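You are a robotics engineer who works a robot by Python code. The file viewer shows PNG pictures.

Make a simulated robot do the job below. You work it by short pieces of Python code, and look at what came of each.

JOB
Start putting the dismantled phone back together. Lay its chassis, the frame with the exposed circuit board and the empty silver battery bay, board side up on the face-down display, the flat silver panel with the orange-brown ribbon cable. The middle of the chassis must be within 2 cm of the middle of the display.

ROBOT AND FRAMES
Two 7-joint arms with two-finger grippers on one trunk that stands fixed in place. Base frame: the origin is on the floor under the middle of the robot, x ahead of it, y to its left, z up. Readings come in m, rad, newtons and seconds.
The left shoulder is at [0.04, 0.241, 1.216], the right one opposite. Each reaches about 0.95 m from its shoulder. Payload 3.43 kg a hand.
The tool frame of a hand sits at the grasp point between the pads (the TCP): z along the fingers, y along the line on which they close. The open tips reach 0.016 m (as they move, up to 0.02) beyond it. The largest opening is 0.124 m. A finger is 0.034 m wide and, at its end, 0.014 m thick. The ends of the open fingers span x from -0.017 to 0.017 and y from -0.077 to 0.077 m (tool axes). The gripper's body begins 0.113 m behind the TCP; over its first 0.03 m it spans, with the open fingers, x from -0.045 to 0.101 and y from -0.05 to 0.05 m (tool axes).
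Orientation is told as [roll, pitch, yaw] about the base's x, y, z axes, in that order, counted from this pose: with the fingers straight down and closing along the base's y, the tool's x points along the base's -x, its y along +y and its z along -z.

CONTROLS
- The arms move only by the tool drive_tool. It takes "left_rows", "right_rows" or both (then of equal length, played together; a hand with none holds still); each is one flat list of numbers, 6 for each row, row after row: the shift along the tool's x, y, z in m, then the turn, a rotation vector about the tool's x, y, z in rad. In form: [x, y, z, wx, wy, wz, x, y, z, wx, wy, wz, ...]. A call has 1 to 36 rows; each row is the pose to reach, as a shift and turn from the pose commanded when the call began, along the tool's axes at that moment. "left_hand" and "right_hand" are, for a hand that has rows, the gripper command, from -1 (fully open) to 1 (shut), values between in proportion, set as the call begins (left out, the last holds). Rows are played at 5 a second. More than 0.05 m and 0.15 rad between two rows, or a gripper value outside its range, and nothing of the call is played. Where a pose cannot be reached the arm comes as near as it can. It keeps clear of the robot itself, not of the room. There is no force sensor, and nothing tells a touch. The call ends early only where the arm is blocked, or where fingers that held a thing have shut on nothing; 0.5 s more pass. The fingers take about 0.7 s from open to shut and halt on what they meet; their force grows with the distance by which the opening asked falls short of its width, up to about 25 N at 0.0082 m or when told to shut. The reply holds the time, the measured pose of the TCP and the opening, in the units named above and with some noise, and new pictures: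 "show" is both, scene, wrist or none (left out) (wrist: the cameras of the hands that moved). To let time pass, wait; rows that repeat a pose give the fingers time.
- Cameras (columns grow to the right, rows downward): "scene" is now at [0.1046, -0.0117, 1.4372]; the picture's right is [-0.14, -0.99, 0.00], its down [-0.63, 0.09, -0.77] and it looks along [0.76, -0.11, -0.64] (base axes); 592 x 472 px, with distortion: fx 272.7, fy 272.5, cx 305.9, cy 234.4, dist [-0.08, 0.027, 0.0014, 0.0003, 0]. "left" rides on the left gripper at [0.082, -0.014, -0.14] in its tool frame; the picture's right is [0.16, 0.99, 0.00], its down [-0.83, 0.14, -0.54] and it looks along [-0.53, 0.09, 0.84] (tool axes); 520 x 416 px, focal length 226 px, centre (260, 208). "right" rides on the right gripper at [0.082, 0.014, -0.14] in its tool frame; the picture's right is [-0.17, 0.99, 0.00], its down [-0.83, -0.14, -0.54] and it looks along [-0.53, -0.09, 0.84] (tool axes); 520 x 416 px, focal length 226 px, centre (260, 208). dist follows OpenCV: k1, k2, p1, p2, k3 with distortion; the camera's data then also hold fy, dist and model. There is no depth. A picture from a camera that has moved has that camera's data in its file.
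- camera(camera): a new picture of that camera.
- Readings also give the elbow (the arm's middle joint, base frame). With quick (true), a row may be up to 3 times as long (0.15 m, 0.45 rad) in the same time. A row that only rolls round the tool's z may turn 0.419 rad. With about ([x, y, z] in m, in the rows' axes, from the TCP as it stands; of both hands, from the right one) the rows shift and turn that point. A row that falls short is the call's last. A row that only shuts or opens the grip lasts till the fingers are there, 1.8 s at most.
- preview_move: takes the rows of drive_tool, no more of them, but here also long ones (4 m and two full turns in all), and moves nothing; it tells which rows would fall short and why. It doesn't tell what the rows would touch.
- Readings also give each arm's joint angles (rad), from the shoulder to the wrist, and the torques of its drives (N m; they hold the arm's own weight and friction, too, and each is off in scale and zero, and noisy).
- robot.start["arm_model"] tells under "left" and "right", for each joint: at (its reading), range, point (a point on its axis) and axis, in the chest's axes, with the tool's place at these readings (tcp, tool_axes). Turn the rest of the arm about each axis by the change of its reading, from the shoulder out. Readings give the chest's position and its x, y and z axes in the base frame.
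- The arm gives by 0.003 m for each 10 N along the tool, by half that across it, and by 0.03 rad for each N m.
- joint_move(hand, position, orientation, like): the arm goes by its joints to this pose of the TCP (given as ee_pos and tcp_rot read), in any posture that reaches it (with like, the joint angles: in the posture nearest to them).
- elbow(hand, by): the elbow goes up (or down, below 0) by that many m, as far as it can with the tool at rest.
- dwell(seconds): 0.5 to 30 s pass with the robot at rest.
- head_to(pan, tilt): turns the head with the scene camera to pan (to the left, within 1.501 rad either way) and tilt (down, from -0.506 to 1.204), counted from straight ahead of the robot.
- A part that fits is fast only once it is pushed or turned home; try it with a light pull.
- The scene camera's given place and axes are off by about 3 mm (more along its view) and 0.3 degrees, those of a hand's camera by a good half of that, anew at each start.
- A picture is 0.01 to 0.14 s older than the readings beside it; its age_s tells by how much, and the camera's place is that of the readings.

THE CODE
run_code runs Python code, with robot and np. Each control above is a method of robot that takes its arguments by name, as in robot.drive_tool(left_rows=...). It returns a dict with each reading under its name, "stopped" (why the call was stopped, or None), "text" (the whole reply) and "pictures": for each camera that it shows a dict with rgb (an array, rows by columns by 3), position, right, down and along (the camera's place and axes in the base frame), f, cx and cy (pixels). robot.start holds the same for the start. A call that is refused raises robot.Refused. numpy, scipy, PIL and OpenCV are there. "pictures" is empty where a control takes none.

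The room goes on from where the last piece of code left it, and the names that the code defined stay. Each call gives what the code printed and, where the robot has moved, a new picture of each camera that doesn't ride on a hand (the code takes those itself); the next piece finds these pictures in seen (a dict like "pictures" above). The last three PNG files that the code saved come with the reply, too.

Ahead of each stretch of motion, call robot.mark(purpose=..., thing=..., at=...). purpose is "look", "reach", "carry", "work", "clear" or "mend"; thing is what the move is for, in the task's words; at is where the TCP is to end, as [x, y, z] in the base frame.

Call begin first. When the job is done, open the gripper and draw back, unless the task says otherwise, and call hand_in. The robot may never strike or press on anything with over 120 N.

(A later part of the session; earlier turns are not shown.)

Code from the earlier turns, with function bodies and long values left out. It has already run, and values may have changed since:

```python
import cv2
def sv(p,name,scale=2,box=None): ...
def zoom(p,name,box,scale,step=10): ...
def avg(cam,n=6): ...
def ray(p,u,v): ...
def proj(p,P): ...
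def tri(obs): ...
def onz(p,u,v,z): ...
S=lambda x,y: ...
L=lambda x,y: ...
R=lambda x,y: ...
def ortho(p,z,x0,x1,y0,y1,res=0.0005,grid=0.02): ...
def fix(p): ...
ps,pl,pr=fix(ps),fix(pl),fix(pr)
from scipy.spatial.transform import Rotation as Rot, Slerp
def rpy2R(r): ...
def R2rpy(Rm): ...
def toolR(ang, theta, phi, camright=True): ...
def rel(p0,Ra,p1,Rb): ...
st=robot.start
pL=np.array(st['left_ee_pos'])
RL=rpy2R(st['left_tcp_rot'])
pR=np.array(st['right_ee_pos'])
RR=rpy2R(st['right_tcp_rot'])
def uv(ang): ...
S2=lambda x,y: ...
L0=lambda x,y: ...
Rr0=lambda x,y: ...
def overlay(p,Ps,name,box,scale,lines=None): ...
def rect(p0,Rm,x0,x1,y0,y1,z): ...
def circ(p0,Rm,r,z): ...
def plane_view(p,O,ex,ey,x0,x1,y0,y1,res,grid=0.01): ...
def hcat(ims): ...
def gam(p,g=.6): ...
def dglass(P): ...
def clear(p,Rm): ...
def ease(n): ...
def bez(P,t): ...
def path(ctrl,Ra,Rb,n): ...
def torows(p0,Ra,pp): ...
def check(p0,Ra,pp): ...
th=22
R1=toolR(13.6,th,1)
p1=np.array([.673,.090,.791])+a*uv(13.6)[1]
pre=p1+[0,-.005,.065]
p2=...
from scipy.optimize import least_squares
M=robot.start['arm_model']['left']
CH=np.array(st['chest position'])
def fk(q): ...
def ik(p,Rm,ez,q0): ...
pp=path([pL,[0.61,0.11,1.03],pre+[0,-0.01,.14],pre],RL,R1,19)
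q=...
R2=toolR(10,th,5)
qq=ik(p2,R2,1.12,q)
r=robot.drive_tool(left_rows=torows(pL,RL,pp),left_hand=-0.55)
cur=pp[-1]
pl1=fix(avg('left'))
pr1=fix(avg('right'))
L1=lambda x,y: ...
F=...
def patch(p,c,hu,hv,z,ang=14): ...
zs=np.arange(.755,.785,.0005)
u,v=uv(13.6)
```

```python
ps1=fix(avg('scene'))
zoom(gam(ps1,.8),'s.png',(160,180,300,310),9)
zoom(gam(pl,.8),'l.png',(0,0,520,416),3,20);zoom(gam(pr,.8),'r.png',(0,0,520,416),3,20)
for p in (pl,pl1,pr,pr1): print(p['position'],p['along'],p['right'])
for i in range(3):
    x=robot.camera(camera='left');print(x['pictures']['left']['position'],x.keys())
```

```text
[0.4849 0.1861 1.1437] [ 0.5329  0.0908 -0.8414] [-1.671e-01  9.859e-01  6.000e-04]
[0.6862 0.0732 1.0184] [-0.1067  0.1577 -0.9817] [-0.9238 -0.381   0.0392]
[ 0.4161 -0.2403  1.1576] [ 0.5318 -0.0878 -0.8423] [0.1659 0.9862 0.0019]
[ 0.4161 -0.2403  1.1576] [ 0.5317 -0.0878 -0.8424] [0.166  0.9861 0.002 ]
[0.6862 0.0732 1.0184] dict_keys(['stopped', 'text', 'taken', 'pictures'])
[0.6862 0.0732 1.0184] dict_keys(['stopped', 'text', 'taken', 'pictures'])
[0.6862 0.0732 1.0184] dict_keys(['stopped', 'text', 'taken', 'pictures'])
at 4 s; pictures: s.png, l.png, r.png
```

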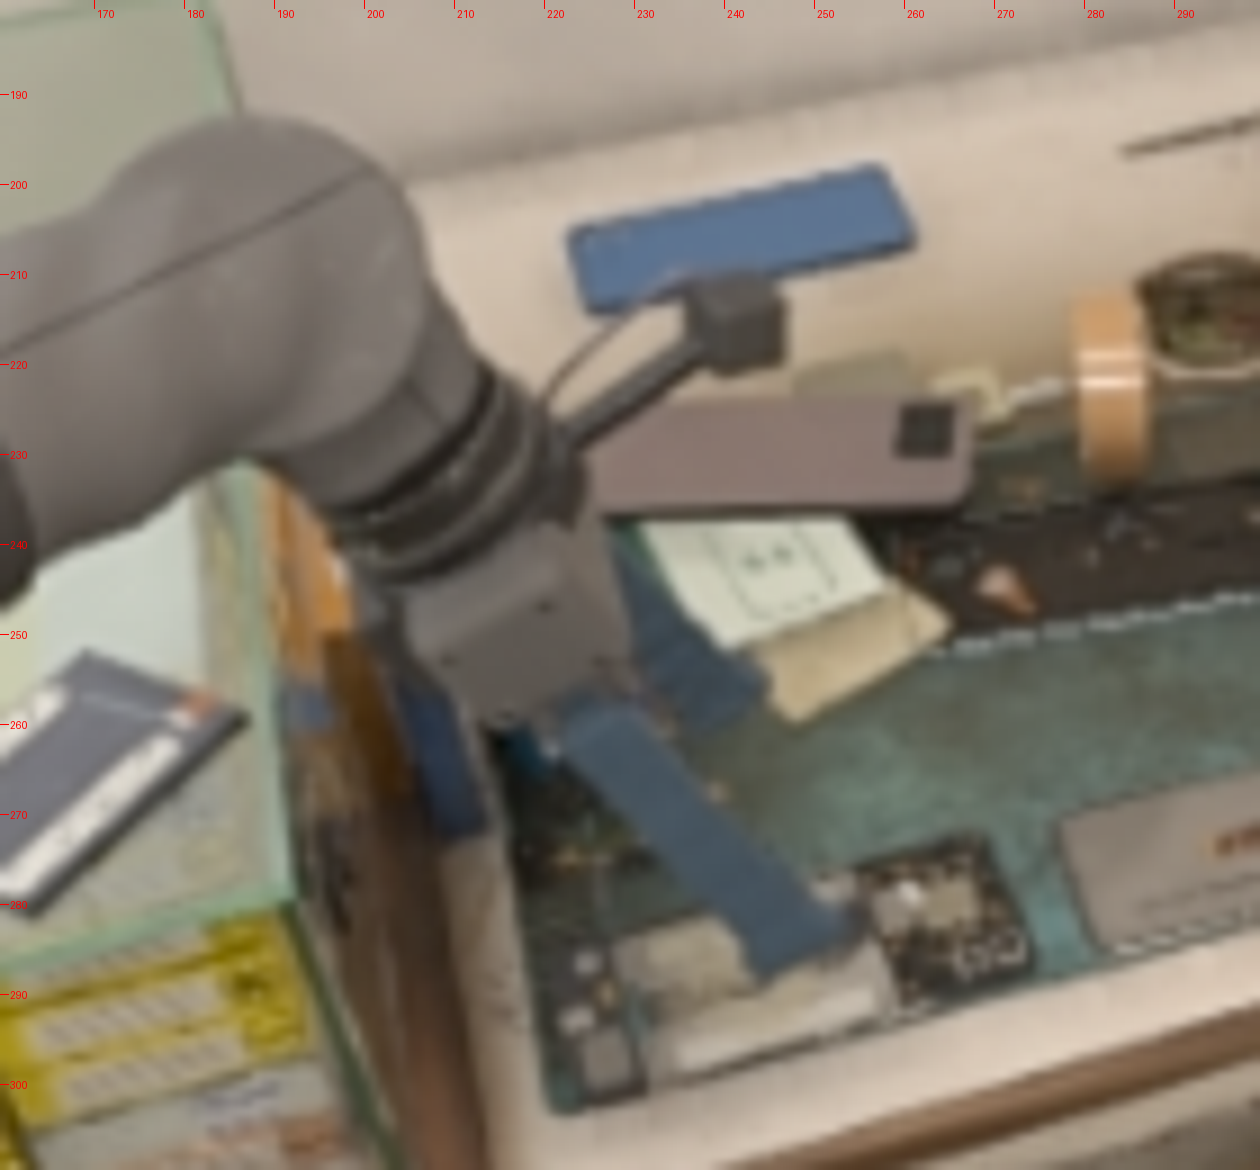

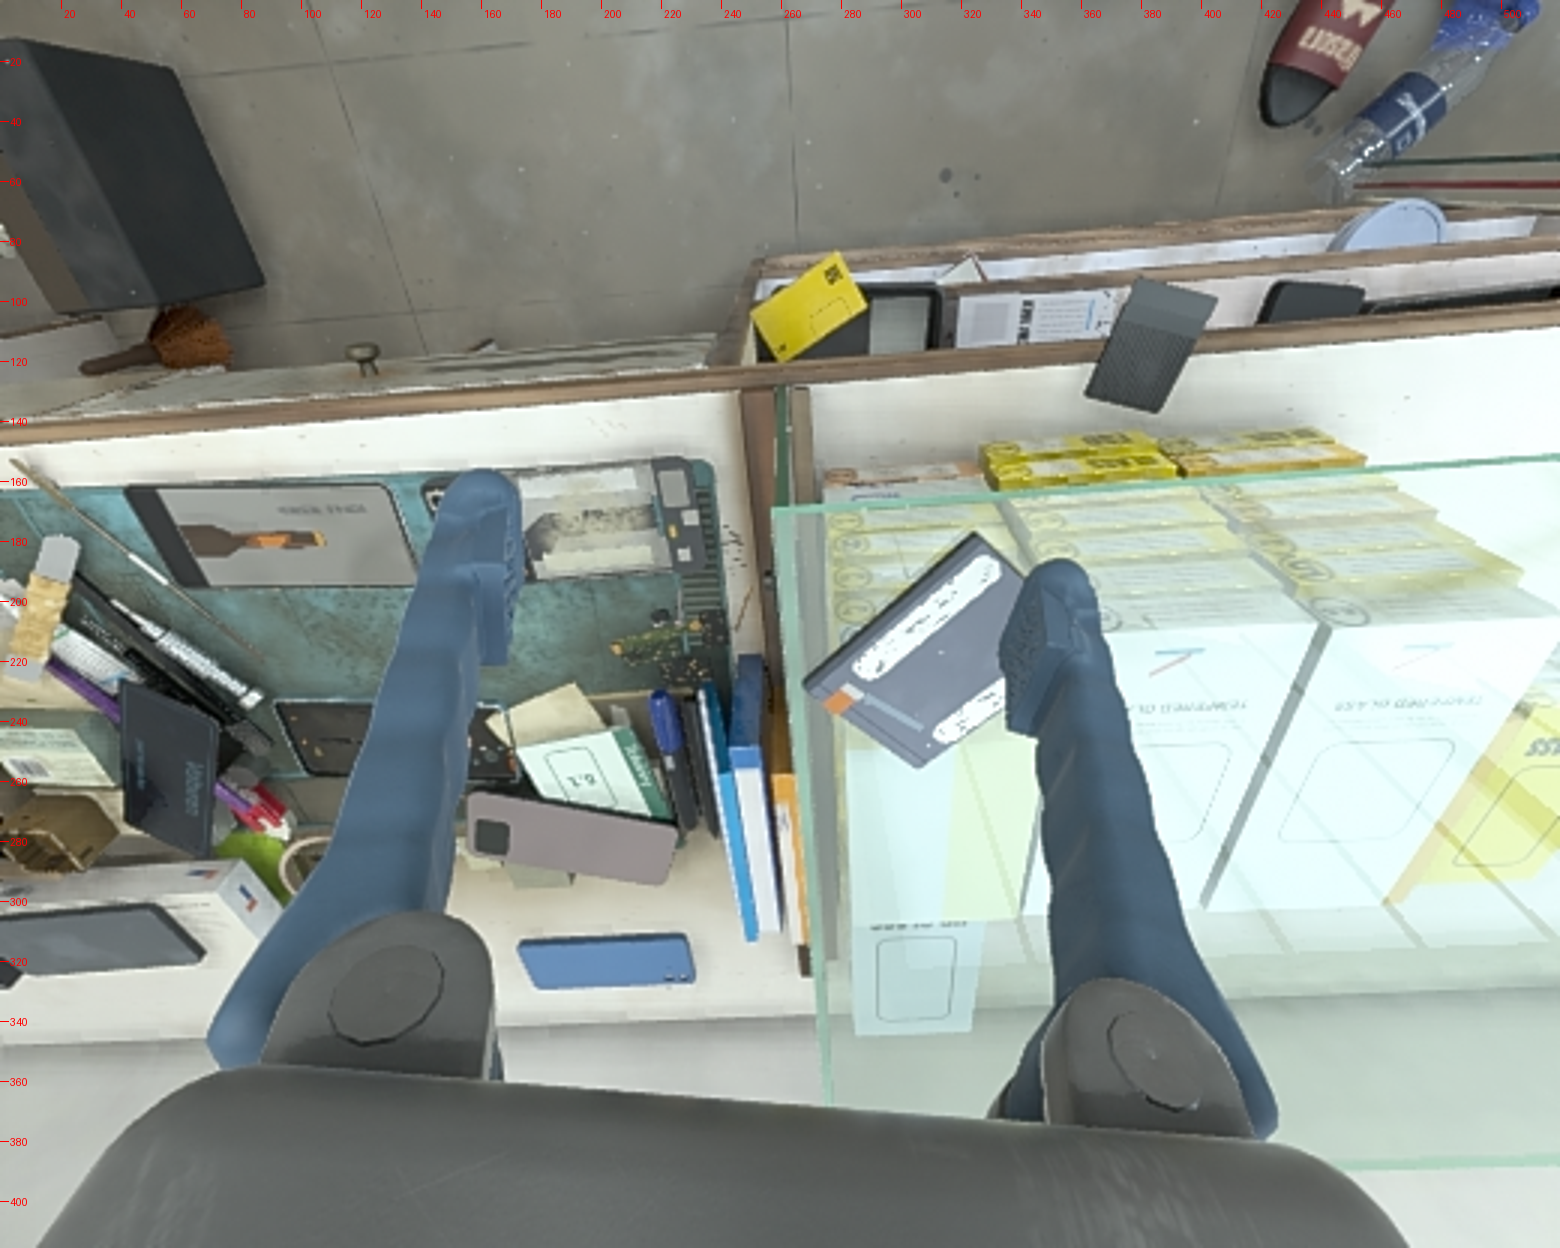

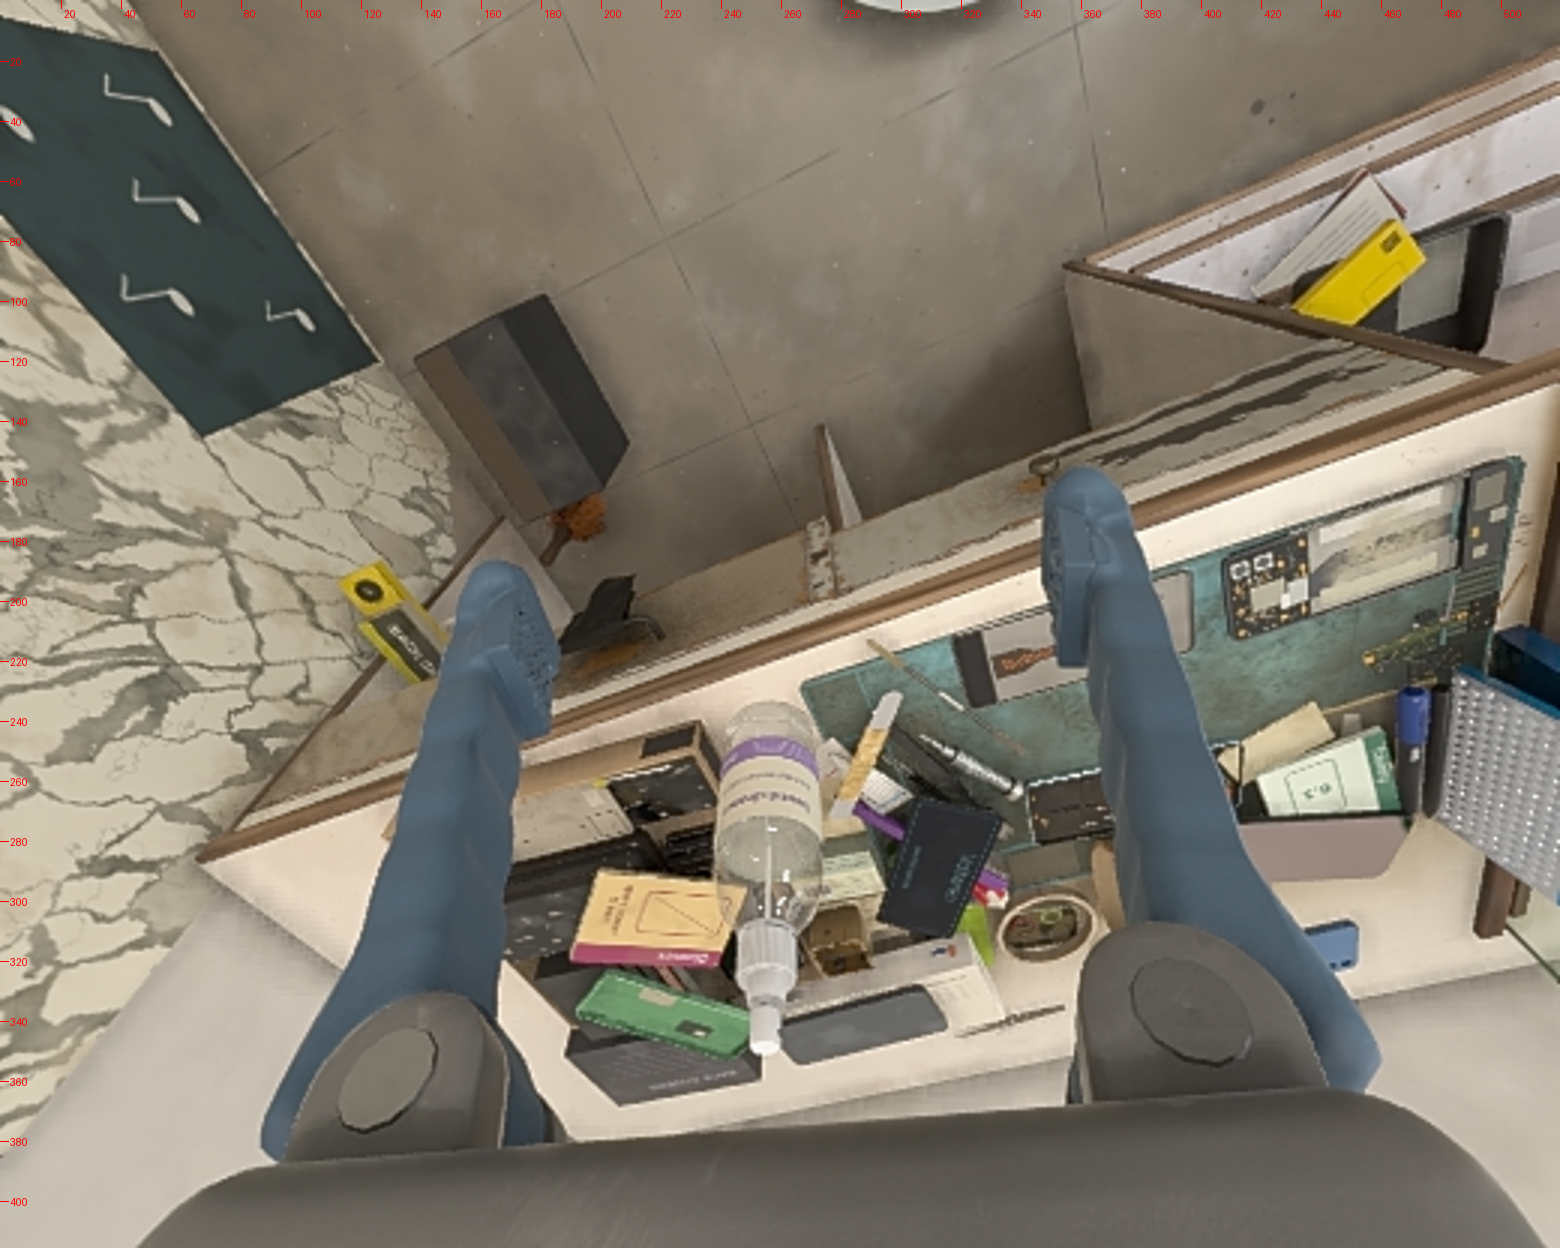

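```python
L3=lambda x,y:(pl,x/3-.5,y/3-.5);R3=lambda x,y:(pr,x/3-.5,y/3-.5)
FL=[[L3(945,175),R3(1257,107)],[L3(451,142),R3(654,308)],[L3(919,122),R3(1194,57)],[L3(821,173),R3(1124,169)],[L3(767,123),R3(1032,107)],[L3(503,77),R3(709,192)],[L3(977,177),R3(1293,95)]]
for o in FL: print([onz(*x,0) for x in o])
print([onz(*L1(*x),0) for x in [(1266,157),(1315,143),(1495,128),(1492,194),(1471,435),(1467,499),(1513,533),(1528,595),(1468,886),(1346,1018),(1245,261)]])
W={k:v for k,v in F.items() if k not in('mark2','ribbon end')}
W.update({'ribbon':[L(460,267),L1(837,75)],'flexend':[S(344,231),L(1053,486),R(906,508)],'flexend2':[S(178,305),L(1211,440),R(1093,420)],'dn':[S(1172,303),L(131,168),R(133,452)],'df':[S(1104,172),L(241,360),R(165,592)],
 'gl':[S2(364,845),L3(772,508)],'box':[S2(337,748),L3(804,685)],'bin':[L3(265,285),R3(630,442)],'bin2':[L3(172,68),R3(546,294)],'yel':[L3(833,275),R3(1391,239)],'yel2':[L3(868,304),R3(1426,259)],'knob':[L3(362,353),R3(1044,467)],
 '61':[L3(583,779),R3(1304,788),L1(156,346)],'paper2':[L3(487,721),R3(1219,756),L1(353,181)],'vib':[L3(120,681),R3(917,798)]})
La=lambda x,y:(pl,320+x/9-.5,175+y/9-.5);Rb=lambda x,y:(pr,130+x/9-.5,175+y/9-.5)
GF=[[(L3(386,995),1,-1),(L3(1156,1060),1,1),(R3(388,1080),1,-1),(R3(1191,1011),1,1)],
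    [(La(261,357),1,1),(Rb(355,366),1,-1),(L(828,320),1,-1),(R(300,320),1,1),(La(140,612),-1,1),(Rb(476,628),-1,-1),(L(833,520),-1,-1),(R(287,524),-1,1)]]
views=[(ps,0,None),(pl,1,(pL,RL)),(pr,2,(pR,RR)),(pl1,1,(np.array(r['left_ee_pos']),rpy2R(r['left_tcp_rot'])))]
for p,m,T in views[1:]: print('cam in tool',(T[1].T@(p['position']-T[0])).round(4),(T[1].T@p['along']).round(4),(T[1].T@p['right']).round(4))
def adj(p,d):
    B=np.stack([p['right'],p['down'],p['along']],1);B2=B@Rot.from_rotvec(d[3:6]).as_matrix();q=dict(p)
    q['position']=p['position']+B@d[:3];q['right'],q['down'],q['along']=B2.T;return q
def BA(views,W,verbose=True):
    nv=len(views);idx={id(v[0]):i for i,v in enumerate(views)};keys=list(W)
    x0=np.r_[np.zeros(18+6*nv),np.ravel([tri(W[k])[0] for k in keys]),np.ravel([onz(*o[0],0)[:2] for o in FL]),[.012,.035,-.105,.012,.056,-.02]]
    def un(x):
        m=x[:18].reshape(3,6);e=x[18:18+6*nv].reshape(nv,6);j=18+6*nv;P=x[j:j+3*len(keys)].reshape(-1,3);j+=3*len(keys)
        return m,e,P,x[j:j+2*len(FL)].reshape(-1,2),x[-6:].reshape(2,3)
    def f(x):
        m,e,P,Q,Gp=un(x);c0=[adj(v[0],m[v[1]]) for v in views];c=[adj(a,b) for a,b in zip(c0,e)]
        o=[m[0]/[.003,.003,.005,.005,.005,.005],(m[1:]/[.0018,.0018,.003,.003,.003,.003]).ravel(),(e/[.0005,.0005,.0005,.0015,.0015,.0015]).ravel()]
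        for k,X in zip(keys,P):
            for p,u,v in W[k]: o.append((proj(c[idx[id(p)]],X)-[u,v])/.4)
        for ob,X in zip(FL,Q):
            for p,u,v in ob: o.append((proj(c[idx[id(p)]],np.r_[X,0])-[u,v])/.4)
        for ob,X in zip(GF,Gp):
            for (p,u,v),sx,sy in ob:
                i=idx[id(p)];T=views[i][2];o.append((proj(c0[i],T[0]+T[1]@(X*[sx,sy,1]))-[u,v])/.8)
        return np.concatenate(o)
    s=least_squares(f,x0,loss='soft_l1',x_scale=.003);m,e,P,Q,Gp=un(s.x);sd=np.sqrt(np.diag(np.linalg.inv(s.jac.T@s.jac)));sP=un(sd)[2]
    print('rms',np.sqrt(np.mean(s.fun**2)),np.abs(s.fun).max());print(m.round(4),e.round(4),Gp.round(4))
    if verbose:
        for k,X,S_ in zip(keys,P,sP): print(k,X.round(4),S_.round(4))
    return m,[adj(adj(v[0],m[v[1]]),b) for v,b in zip(views,e)]
mm,cc=BA(views,W)
```

```text
[array([0.4313, 0.4128, 0.    ]), array([0.4311, 0.4184, 0.    ])]
[array([ 0.5083, -0.2679,  0.    ]), array([ 0.5375, -0.4576,  0.    ])]
[array([0.3794, 0.3602, 0.    ]), array([0.362 , 0.3253, 0.    ])]
[array([0.4582, 0.2406, 0.    ]), array([0.4734, 0.2468, 0.    ])]
[array([0.415, 0.157, 0.   ]), array([0.3803, 0.1159, 0.    ])]
[array([ 0.4248, -0.1939,  0.    ]), array([ 0.4027, -0.3393,  0.    ])]
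[array([0.4261, 0.4579, 0.    ]), array([0.4256, 0.4637, 0.    ])]
[array([ 0.2015, -0.6247,  0.    ]), array([ 0.1464, -0.6676,  0.    ]), array([-0.0807, -0.7864,  0.    ]), array([-0.1241, -0.7142,  0.    ]), array([-0.2815, -0.4223,  0.    ]), array([-0.3292, -0.3392,  0.    ]), array([-0.4273, -0.3234,  0.    ]), array([-0.5064, -0.2504,  0.    ]), array([-0.7   ,  0.2174,  0.    ]), array([-0.6337,  0.5197,  0.    ]), array([ 0.1622, -0.4967,  0.    ])]
cam in tool [ 0.0814 -0.0142 -0.14  ] [-0.5339  0.0897  0.8409] [ 1.651e-01  9.862e-01 -4.000e-04]
cam in tool [ 0.0848  0.0139 -0.1404] [-0.5318 -0.0878  0.8423] [-0.1659  0.9862 -0.0019]
cam in tool [ 0.0829 -0.0132 -0.1414] [-0.5308  0.0887  0.8428] [1.660e-01 9.862e-01 8.000e-04]
rms 9.045287531406474 107.54528772695608
[[-0.0003 -0.0001  0.0015  0.0029  0.0017 -0.0033]
 [ 0.0021  0.0009 -0.0023 -0.0025 -0.0025 -0.0019]
 [-0.0011  0.0036  0.0024 -0.0013  0.0002 -0.0001]] [[-0.     -0.      0.      0.0002  0.0001 -0.0002]
 [-0.0002  0.0003 -0.0002 -0.0001 -0.002  -0.0022]
 [ 0.0001 -0.0001  0.     -0.0001  0.0006  0.    ]
 [ 0.0001  0.      0.0002 -0.0005  0.0002  0.0004]] [[ 0.0146  0.0378 -0.1085]
 [ 0.0121  0.0557 -0.0257]]
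gold [0.6667 0.152  0.7755] [0.0007 0.0009 0.0025]
sq1 [0.6811 0.1598 0.7757] [0.0008 0.0009 0.0025]
sq2 [0.6562 0.1615 0.7752] [0.0007 0.0009 0.0025]
spk [0.6391 0.1502 0.7758] [0.0007 0.0008 0.0025]
cam1 [0.6706 0.0145 0.7753] [0.0007 0.0008 0.0024]
cam2 [0.6671 0.0279 0.7751] [0.0007 0.0008 0.0024]
screw1 [0.7218 0.0255 0.7747] [0.0008 0.0009 0.0025]
screw2 [0.6567 0.049  0.7745] [0.0007 0.0008 0.0025]
shield [0.693  0.036  0.7745] [0.0008 0.0008 0.0025]
paper [0.7969 0.0922 0.7696] [0.0012 0.001  0.0028]
mark [ 0.6478 -0.0284  0.7663] [0.0008 0.0008 0.0024]
ribbon [ 0.7093 -0.0598  0.7731] [0.0009 0.0015 0.0031]
flexend [0.7632 0.1209 0.7696] [0.0013 0.001  0.0026]
flexend2 [0.7349 0.172  0.7702] [0.0012 0.0011 0.0027]
dn [ 0.6923 -0.1481  0.773 ] [0.0011 0.001  0.0024]
df [ 0.757  -0.1365  0.7708] [0.0013 0.001  0.0025]
gl [0.5719 0.1989 0.9403] [0.0018 0.0008 0.004 ]
box [0.6375 0.222  0.9456] [0.0037 0.0012 0.0049]
bin [ 0.7335 -0.546   0.0371] [0.0039 0.0049 0.0101]
bin2 [ 0.4927 -0.6052  0.0369] [0.0027 0.0052 0.01  ]
yel [0.5363 0.2369 0.5344] [0.0016 0.0017 0.0035]
yel2 [0.5543 0.2698 0.5332] [0.0014 0.0019 0.0036]
knob [ 0.6253 -0.0751  0.6673] [0.0011 0.001  0.0026]
61 [0.8854 0.104  0.7747] [0.0021 0.0012 0.0032]
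paper2 [0.8407 0.031  0.7737] [0.0014 0.001  0.0028]
vib [ 0.8323 -0.2022  0.7877] [0.002  0.0012 0.0025]
at 4 s; pictures: none, as the robot has not moved
```

```python
FL=[FL[0],FL[6]]
def toolfromcam(p,s):
    al=np.array([-.5325,.089*s,.8417]);ri=np.array([.1655*s,.9862,0]);al/=np.linalg.norm(al);ri-=al*(al@ri);ri/=np.linalg.norm(ri)
    Bt=np.stack([ri,np.cross(al,ri),al],1);B=np.stack([p['right'],p['down'],p['along']],1);Rm=Rot.from_matrix(B@Bt.T).as_matrix()
    return p['position']-Rm@np.array([.082,-.0138*s,-.14]),Rm
views=[(ps,0,None),(pl,1,toolfromcam(pl,1)),(pr,2,toolfromcam(pr,-1)),(pl1,1,toolfromcam(pl1,1))]
for v_ in views[1:]: print(v_[2][0].round(4),R2rpy(v_[2][1]).round(4))
print(fk(r['left_joint angles'])[0])
mm,cc=BA(views,W)
hcat([ortho(c,0,-.3,.8,-.8,.5,.0025,.1) for c in cc[1:]]).save('s.png')
for name,c,hu,hv,cams in (('mat',(0.755,0.05),.025,.035,(2,0)),('matL',(0.735,0.10),.02,.025,(2,1,0)),('bay',(0.667,0.108),.025,.028,(2,1,0)),('board',(0.686,0.04),.027,.018,(2,0)),('table',(0.607,0.112),.008,.02,(2,1)),('lcd',(0.686,-0.05),.008,.03,(1,0))):
    o=[]
    for i in cams:
        sc=[(patch(cc[3],c,hu,hv,z)*patch(cc[i],c,hu,hv,z)).sum() for z in zs];o.append((float(zs[np.argmax(sc)].round(4)),round(float(max(sc)),2)))
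    print(name,o)
T=views[3][2]
def tipl(T,w): return [[T[0]+T[1]@np.array([x,s*w,z]) for x,z in((-.017,0),(-.017,.018),(.017,.018),(.017,0))] for s in(-1,1)]
c=dict(cc[0]);c['rgb']=gam(ps1,.8)['rgb'];overlay(c,tipl(T,.055),'l.png',(200,200,280,300),10)
c=dict(cc[2]);c['rgb']=gam(pr1,.8)['rgb'];overlay(c,tipl(T,.055),'r.png',(440,150,520,260),10)
```

```text
[0.567  0.2002 1.0038] [ 0.001  -0.0006  0.0018]
[ 0.498  -0.2539  1.0175] [ 0.0018  0.0008 -0.0006]
[0.6708 0.0937 0.8576] [-0.0245  0.384   1.7987]
[0.67150227 0.09534619 0.85607829]
rms 0.4886885809562913 2.979320552032547
[[-0.0002  0.      0.0014  0.001   0.0018 -0.0004]
 [ 0.0014  0.0006 -0.001  -0.0045 -0.0011  0.001 ]
 [-0.001   0.0007  0.0016 -0.0016 -0.0017  0.0019]] [[-0.      0.      0.      0.0001  0.0002 -0.    ]
 [-0.0001 -0.0002 -0.0003  0.0003 -0.0003 -0.    ]
 [ 0.      0.0003 -0.0001 -0.0008 -0.0001  0.0004]
 [-0.0002  0.      0.0005 -0.0006 -0.0005  0.0003]] [[ 0.0136  0.0383 -0.1068]
 [ 0.0121  0.0556 -0.0245]]
gold [0.6672 0.1531 0.7729] [0.0007 0.0008 0.0021]
sq1 [0.6817 0.1608 0.7732] [0.0007 0.0008 0.0021]
sq2 [0.6567 0.1626 0.7726] [0.0007 0.0008 0.0021]
spk [0.6395 0.1513 0.7732] [0.0007 0.0008 0.0021]
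cam1 [0.6707 0.015  0.7724] [0.0007 0.0007 0.0021]
cam2 [0.6672 0.0284 0.7723] [0.0007 0.0007 0.0021]
screw1 [0.7222 0.0259 0.7719] [0.0008 0.0008 0.0022]
screw2 [0.6568 0.0496 0.7717] [0.0007 0.0007 0.0022]
shield [0.6933 0.0366 0.7717] [0.0007 0.0007 0.0022]
paper [0.7978 0.0927 0.7668] [0.0011 0.0009 0.0026]
mark [ 0.6477 -0.028   0.7633] [0.0008 0.0008 0.0021]
ribbon [ 0.7095 -0.0598  0.7698] [0.0009 0.0014 0.0028]
flexend [0.764  0.1215 0.7668] [0.0013 0.0009 0.0023]
flexend2 [0.7358 0.1729 0.7675] [0.0012 0.001  0.0023]
dn [ 0.6926 -0.1482  0.7689] [0.0011 0.0009 0.0021]
df [ 0.7576 -0.1367  0.7668] [0.0014 0.001  0.0022]
gl [0.572  0.1993 0.9392] [0.0018 0.0007 0.0038]
box [0.6374 0.2221 0.9449] [0.0038 0.0012 0.0049]
bin [ 0.7375 -0.5549  0.0108] [0.0036 0.0045 0.0089]
bin2 [ 0.4916 -0.6154  0.0086] [0.0028 0.0046 0.0084]
yel [0.5372 0.24   0.5285] [0.0019 0.0016 0.003 ]
yel2 [0.5554 0.2732 0.5271] [0.0013 0.0016 0.003 ]
knob [ 0.6256 -0.0745  0.6623] [0.0011 0.0009 0.0023]
61 [0.8864 0.1042 0.7721] [0.0021 0.0011 0.0031]
paper2 [0.8416 0.0311 0.7707] [0.0014 0.0009 0.0025]
vib [ 0.8333 -0.2031  0.7833] [0.0017 0.0012 0.0023]
mat [(0.766, 0.91), (0.766, 0.84)]
matL [(0.7665, 0.72), (0.7665, 0.83), (0.768, 0.59)]
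bay [(0.769, 0.93), (0.7695, 0.96), (0.7685, 0.81)]
board [(0.7725, 0.91), (0.772, 0.75)]
table [(0.763, 0.61), (0.764, 0.54)]
lcd [(0.7695, 0.9), (0.769, 0.68)]
at 4 s; pictures: s.png, l.png, r.png
```

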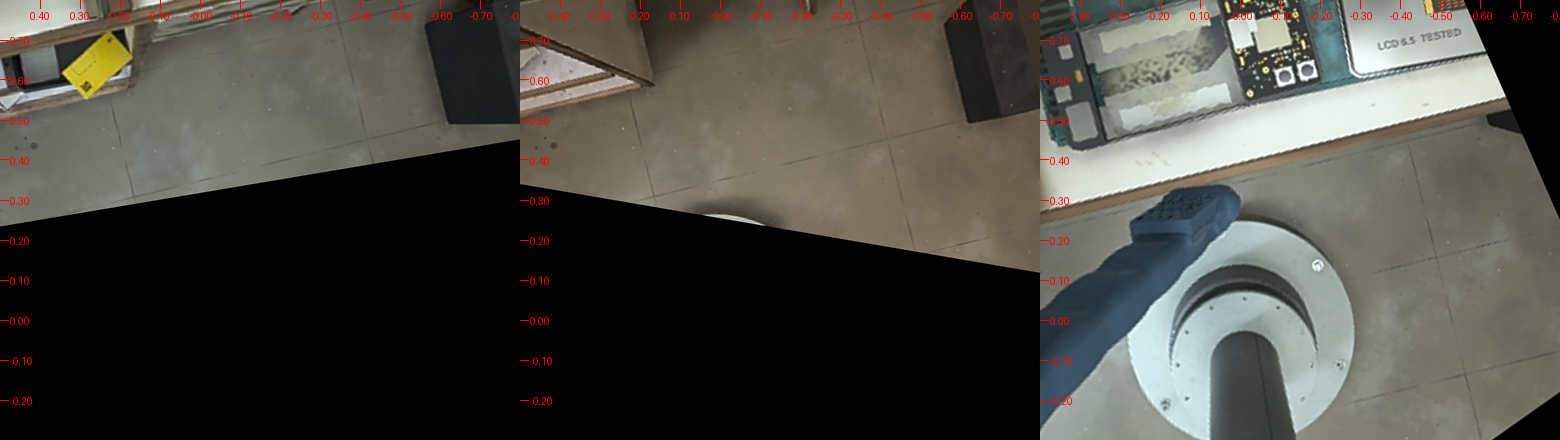

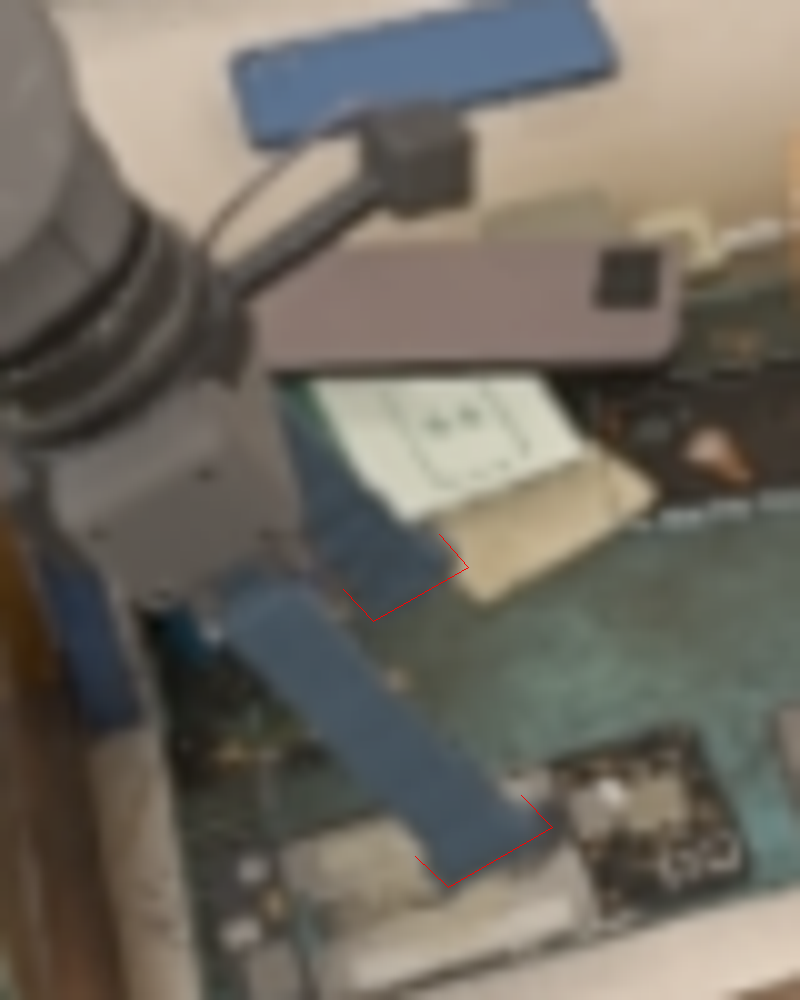

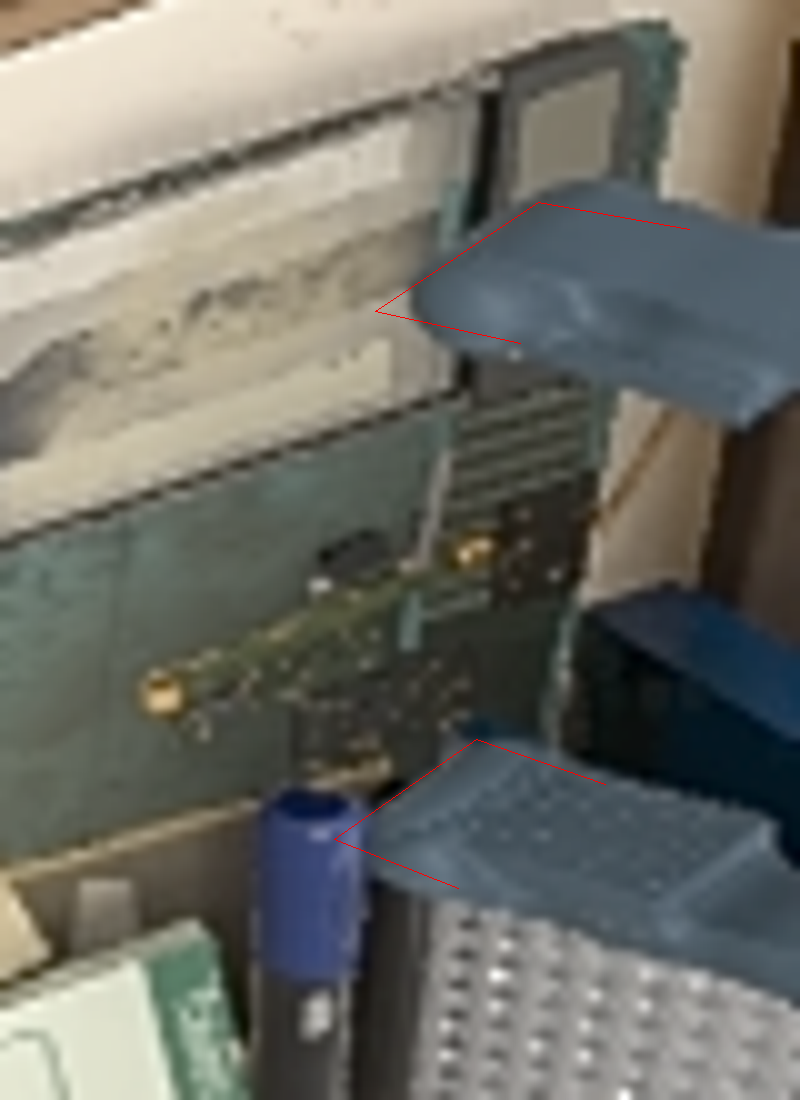

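```python
def fimg(c,x,y,h,res=.002):
    X,Y=np.meshgrid(np.arange(-h,h+1)*res+x,np.arange(-h,h+1)*res+y,indexing='ij');q=proj(c,np.stack([X,Y,0*X],-1)).astype(np.float32)
    g=cv2.remap(c['rgb'].astype(np.float32).mean(2),q[...,0],q[...,1],cv2.INTER_CUBIC,borderMode=cv2.BORDER_REPLICATE)
    return cv2.GaussianBlur(g,(0,0),1.5)-cv2.GaussianBlur(g,(0,0),8)
FL=FL[:2]
for (x,y),vs in (((.40,-.43),(1,3)),((.22,-.48),(3,)),((.3,-.45),(3,)),((.27,-.65),(3,)),((.42,.05),(1,)),((.45,-.2),(1,)),((.58,-.36),(1,)),((.37,.2),(1,)),((.55,-.05),(1,)),((.2,-.65),(3,))):
    t=fimg(cc[2],x,y,22);ob=[(pr,*proj(cc[2],[x,y,0]))]
    for i in vs:
        s=cv2.matchTemplate(fimg(cc[i],x,y,30),t,cv2.TM_CCOEFF_NORMED);s=cv2.resize(s,None,fx=5,fy=5,interpolation=cv2.INTER_CUBIC);a_,b_=np.unravel_index(s.argmax(),s.shape)
        dx,dy=(a_-42)*.0004,(b_-42)*.0004;print(x,y,i,round(float(s.max()),2),round(dx,4),round(dy,4))
        if s.max()>.6: ob.append((views[i][0],*proj(cc[i],[x+dx,y+dy,0])))
    if len(ob)>1: FL.append(ob)
mm,cc=BA(views,W)
for name,c,hu,hv,cams in (('mat',(0.755,0.05),.025,.035,(2,0)),('matL',(0.735,0.10),.02,.025,(2,1,0)),('bay',(0.667,0.108),.025,.028,(2,1,0)),('board',(0.686,0.04),.027,.018,(2,0)),('table',(0.607,0.112),.008,.02,(2,1)),('lcd',(0.686,-0.05),.008,.03,(1,0))):
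    o=[]
    for i in cams:
        sc=[(patch(cc[3],c,hu,hv,z)*patch(cc[i],c,hu,hv,z)).sum() for z in zs];o.append((float(zs[np.argmax(sc)].round(4)),round(float(max(sc)),2)))
    print(name,o)
u,v=uv(14.8);plane_view(gam(cc[3],.8),np.array([.676,.089,.770]),-v,-u,-.1,.1,-.06,.06,.00016).save('l.png')
u,v=uv(10.3);hcat([plane_view(gam(cc[i],.8),np.array([.712,-.085,.768]),-v,-u,-.1,.1,-.06,.06,.00026) for i in (1,2)]).save('r.png')
```

```text
0.4 -0.43 1 0.76 0.0008 0.0012
0.4 -0.43 3 0.97 -0.0036 -0.0008
0.22 -0.48 3 0.98 -0.0048 -0.0012
0.3 -0.45 3 0.93 -0.0044 -0.0012
0.27 -0.65 3 0.96 -0.0044 -0.002
0.42 0.05 1 0.95 -0.0012 -0.0008
0.45 -0.2 1 0.87 -0.0008 0.0008
0.58 -0.36 1 0.97 -0.0024 -0.0008
0.37 0.2 1 0.91 -0.0028 -0.0008
0.55 -0.05 1 0.82 -0.0028 -0.0008
0.2 -0.65 3 0.94 -0.0048 -0.0028
rms 0.4896122184189116 3.5284581889159483
[[-0.0001  0.0003  0.0015  0.0005  0.0021 -0.0005]
 [ 0.0016  0.0004 -0.     -0.004  -0.0024  0.0011]
 [-0.001   0.0005  0.0026 -0.0005 -0.0021  0.0022]] [[-0.      0.      0.      0.      0.0002 -0.    ]
 [ 0.     -0.0002 -0.0002  0.0004  0.0001  0.0002]
 [-0.      0.0004 -0.0002 -0.0005 -0.0004  0.0004]
 [-0.0001 -0.0001  0.0008 -0.0006 -0.0014 -0.0001]] [[ 0.0139  0.038  -0.1061]
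 [ 0.012   0.0554 -0.0239]]
gold [0.6675 0.153  0.7715] [0.0007 0.0008 0.0018]
sq1 [0.682  0.1607 0.7717] [0.0007 0.0008 0.0018]
sq2 [0.657  0.1625 0.7712] [0.0007 0.0008 0.0018]
spk [0.6398 0.1512 0.7718] [0.0007 0.0007 0.0018]
cam1 [0.671  0.0149 0.7709] [0.0007 0.0007 0.0018]
cam2 [0.6675 0.0283 0.7708] [0.0007 0.0007 0.0018]
screw1 [0.7225 0.0258 0.7703] [0.0007 0.0008 0.0019]
screw2 [0.6571 0.0496 0.7702] [0.0007 0.0007 0.0019]
shield [0.6936 0.0364 0.7702] [0.0007 0.0008 0.0019]
paper [0.7984 0.0926 0.765 ] [0.001  0.0009 0.0022]
mark [ 0.648  -0.0281  0.7618] [0.0007 0.0008 0.0017]
ribbon [ 0.7098 -0.06    0.7683] [0.0009 0.0014 0.0025]
flexend [0.7645 0.1214 0.7653] [0.0012 0.0009 0.002 ]
flexend2 [0.7362 0.1728 0.766 ] [0.0011 0.001  0.002 ]
dn [ 0.6927 -0.1485  0.7676] [0.0011 0.0009 0.0019]
df [ 0.7578 -0.1371  0.7655] [0.0013 0.001  0.0019]
gl [0.5724 0.1995 0.9379] [0.0017 0.0007 0.0036]
box [0.6379 0.2223 0.9435] [0.0037 0.0012 0.0048]
bin [ 0.7366 -0.5554  0.0101] [0.0033 0.0042 0.0076]
bin2 [ 0.4906 -0.6159  0.0079] [0.0023 0.0042 0.0068]
yel [0.5372 0.2399 0.5273] [0.0019 0.0015 0.0027]
yel2 [0.5555 0.2731 0.5259] [0.0012 0.0015 0.0027]
knob [ 0.6256 -0.0748  0.661 ] [0.0011 0.0009 0.0021]
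61 [0.8878 0.1043 0.7699] [0.0018 0.0011 0.0024]
paper2 [0.8423 0.0309 0.7691] [0.0012 0.0009 0.0021]
vib [ 0.8335 -0.2036  0.782 ] [0.0017 0.0012 0.002 ]
mat [(0.7645, 0.92), (0.7645, 0.84)]
matL [(0.765, 0.73), (0.765, 0.83), (0.7665, 0.57)]
bay [(0.7675, 0.92), (0.768, 0.96), (0.767, 0.81)]
board [(0.771, 0.92), (0.7705, 0.75)]
table [(0.7615, 0.56), (0.7625, 0.74)]
lcd [(0.768, 0.9), (0.7675, 0.66)]
at 4 s; pictures: l.png, r.png
```

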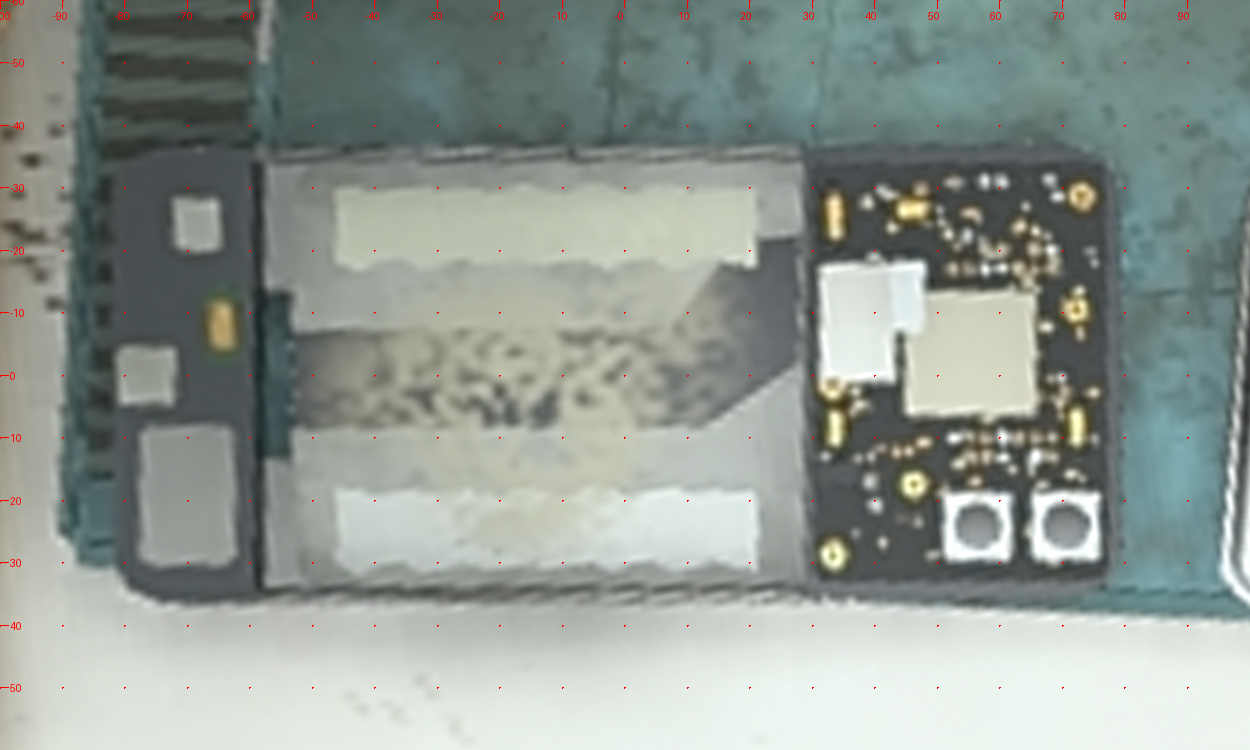

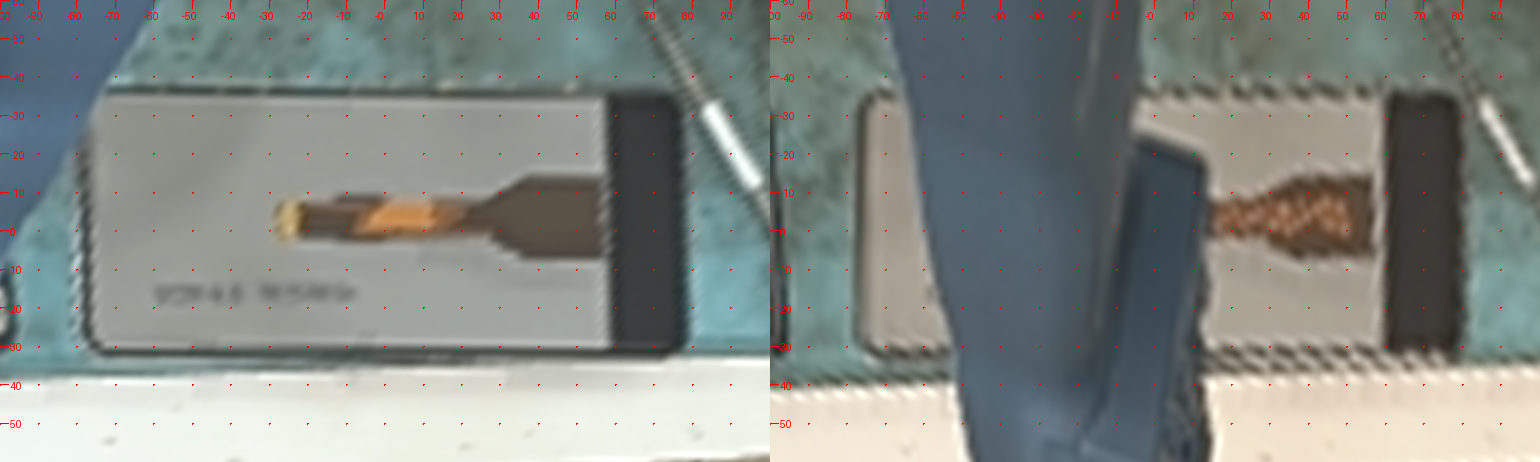

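```python
Cc=np.array([.6756,.0905,0]);Dc=np.array([.714,-.0847,0]);angC,angD=14.8,10.3
a=0.008;th=21;phi1=1.3
R1=toolR(angC,th,phi1);p1=Cc+a*uv(angC)[1]-0.0005*uv(angC)[0]+[0,0,.7858]
pp=path([cur[0],p1+[0,0,.025],p1],cur[1],R1,8);check(*cur,pp)
robot.mark(purpose='reach',thing='chassis',at=[float(x) for x in p1])
r2=robot.drive_tool(left_rows=torows(*cur,pp),left_hand=-0.45);print(r2['text']);cur=pp[-1];print(cur[0],R2rpy(cur[1]))
def pics():
    return adj(fix(avg('scene',4)),mm[0]),adj(fix(avg('left',4)),mm[1]),adj(fix(avg('right',4)),mm[2])
s2,l2,q2=pics();print(toolfromcam(fix(avg('left',1)),1)[0],fk(r2['left_joint angles'])[0])
zoom(gam(s2,.8),'s.png',(160,200,300,320),8);zoom(gam(l2,.8),'l.png',(140,50,380,290),5,20);zoom(gam(q2,.8),'r.png',(395,135,520,230),10)
```

```text
step 0.0127 0.004444142510079635 clear [0.036 0.032 0.027 0.024 0.024 0.024 0.021 0.019]
every row is in reach
clock: 6.3
left_ee_pos: [0.672, 0.0968, 0.7858]
left_tcp_rot: [-0.027, 0.367, 1.818]
left_opening: 0.09
left_joint angles: [1.182, 0.387, -1.424, 1.025, 1.854, -1.279, 2.74]
left_joint torques: [22.78, 1.66, 6.99, 1.44, 0.48, 0.69, 0.19]
left_elbow: [0.3674, 0.3509, 1.0879]
right_ee_pos: [0.5009, -0.2542, 1.0172]
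right_tcp_rot: [0.0, 0.0, 0.0]
right_opening: 0.124
right_joint angles: [1.485, 0.897, -1.328, 1.885, 2.342, -2.187, 1.752]
right_joint torques: [26.05, 0.96, 11.64, -0.95, -0.04, -0.26, 0.08]
right_elbow: [0.2922, -0.5077, 1.2011]
left joints allow a turn about the tool's z of: [5.76, -0.349]
chest position: [0.0001, 0.0001, 1.2157]
chest axes: [[1.0, 0.0, 0.0], [0.0, 1.0, 0.0], [0.0, 0.0, 1.0]]
head pan, tilt: [-0.138, 0.689]
[0.67307302 0.09810686 0.7858    ] [-0.02430289  0.36642034  1.82039642]
[0.67192223 0.09675738 0.78716918] [0.67298637 0.0968896  0.78670344]
at 6 s; pictures: scene, s.png, l.png, r.png
```

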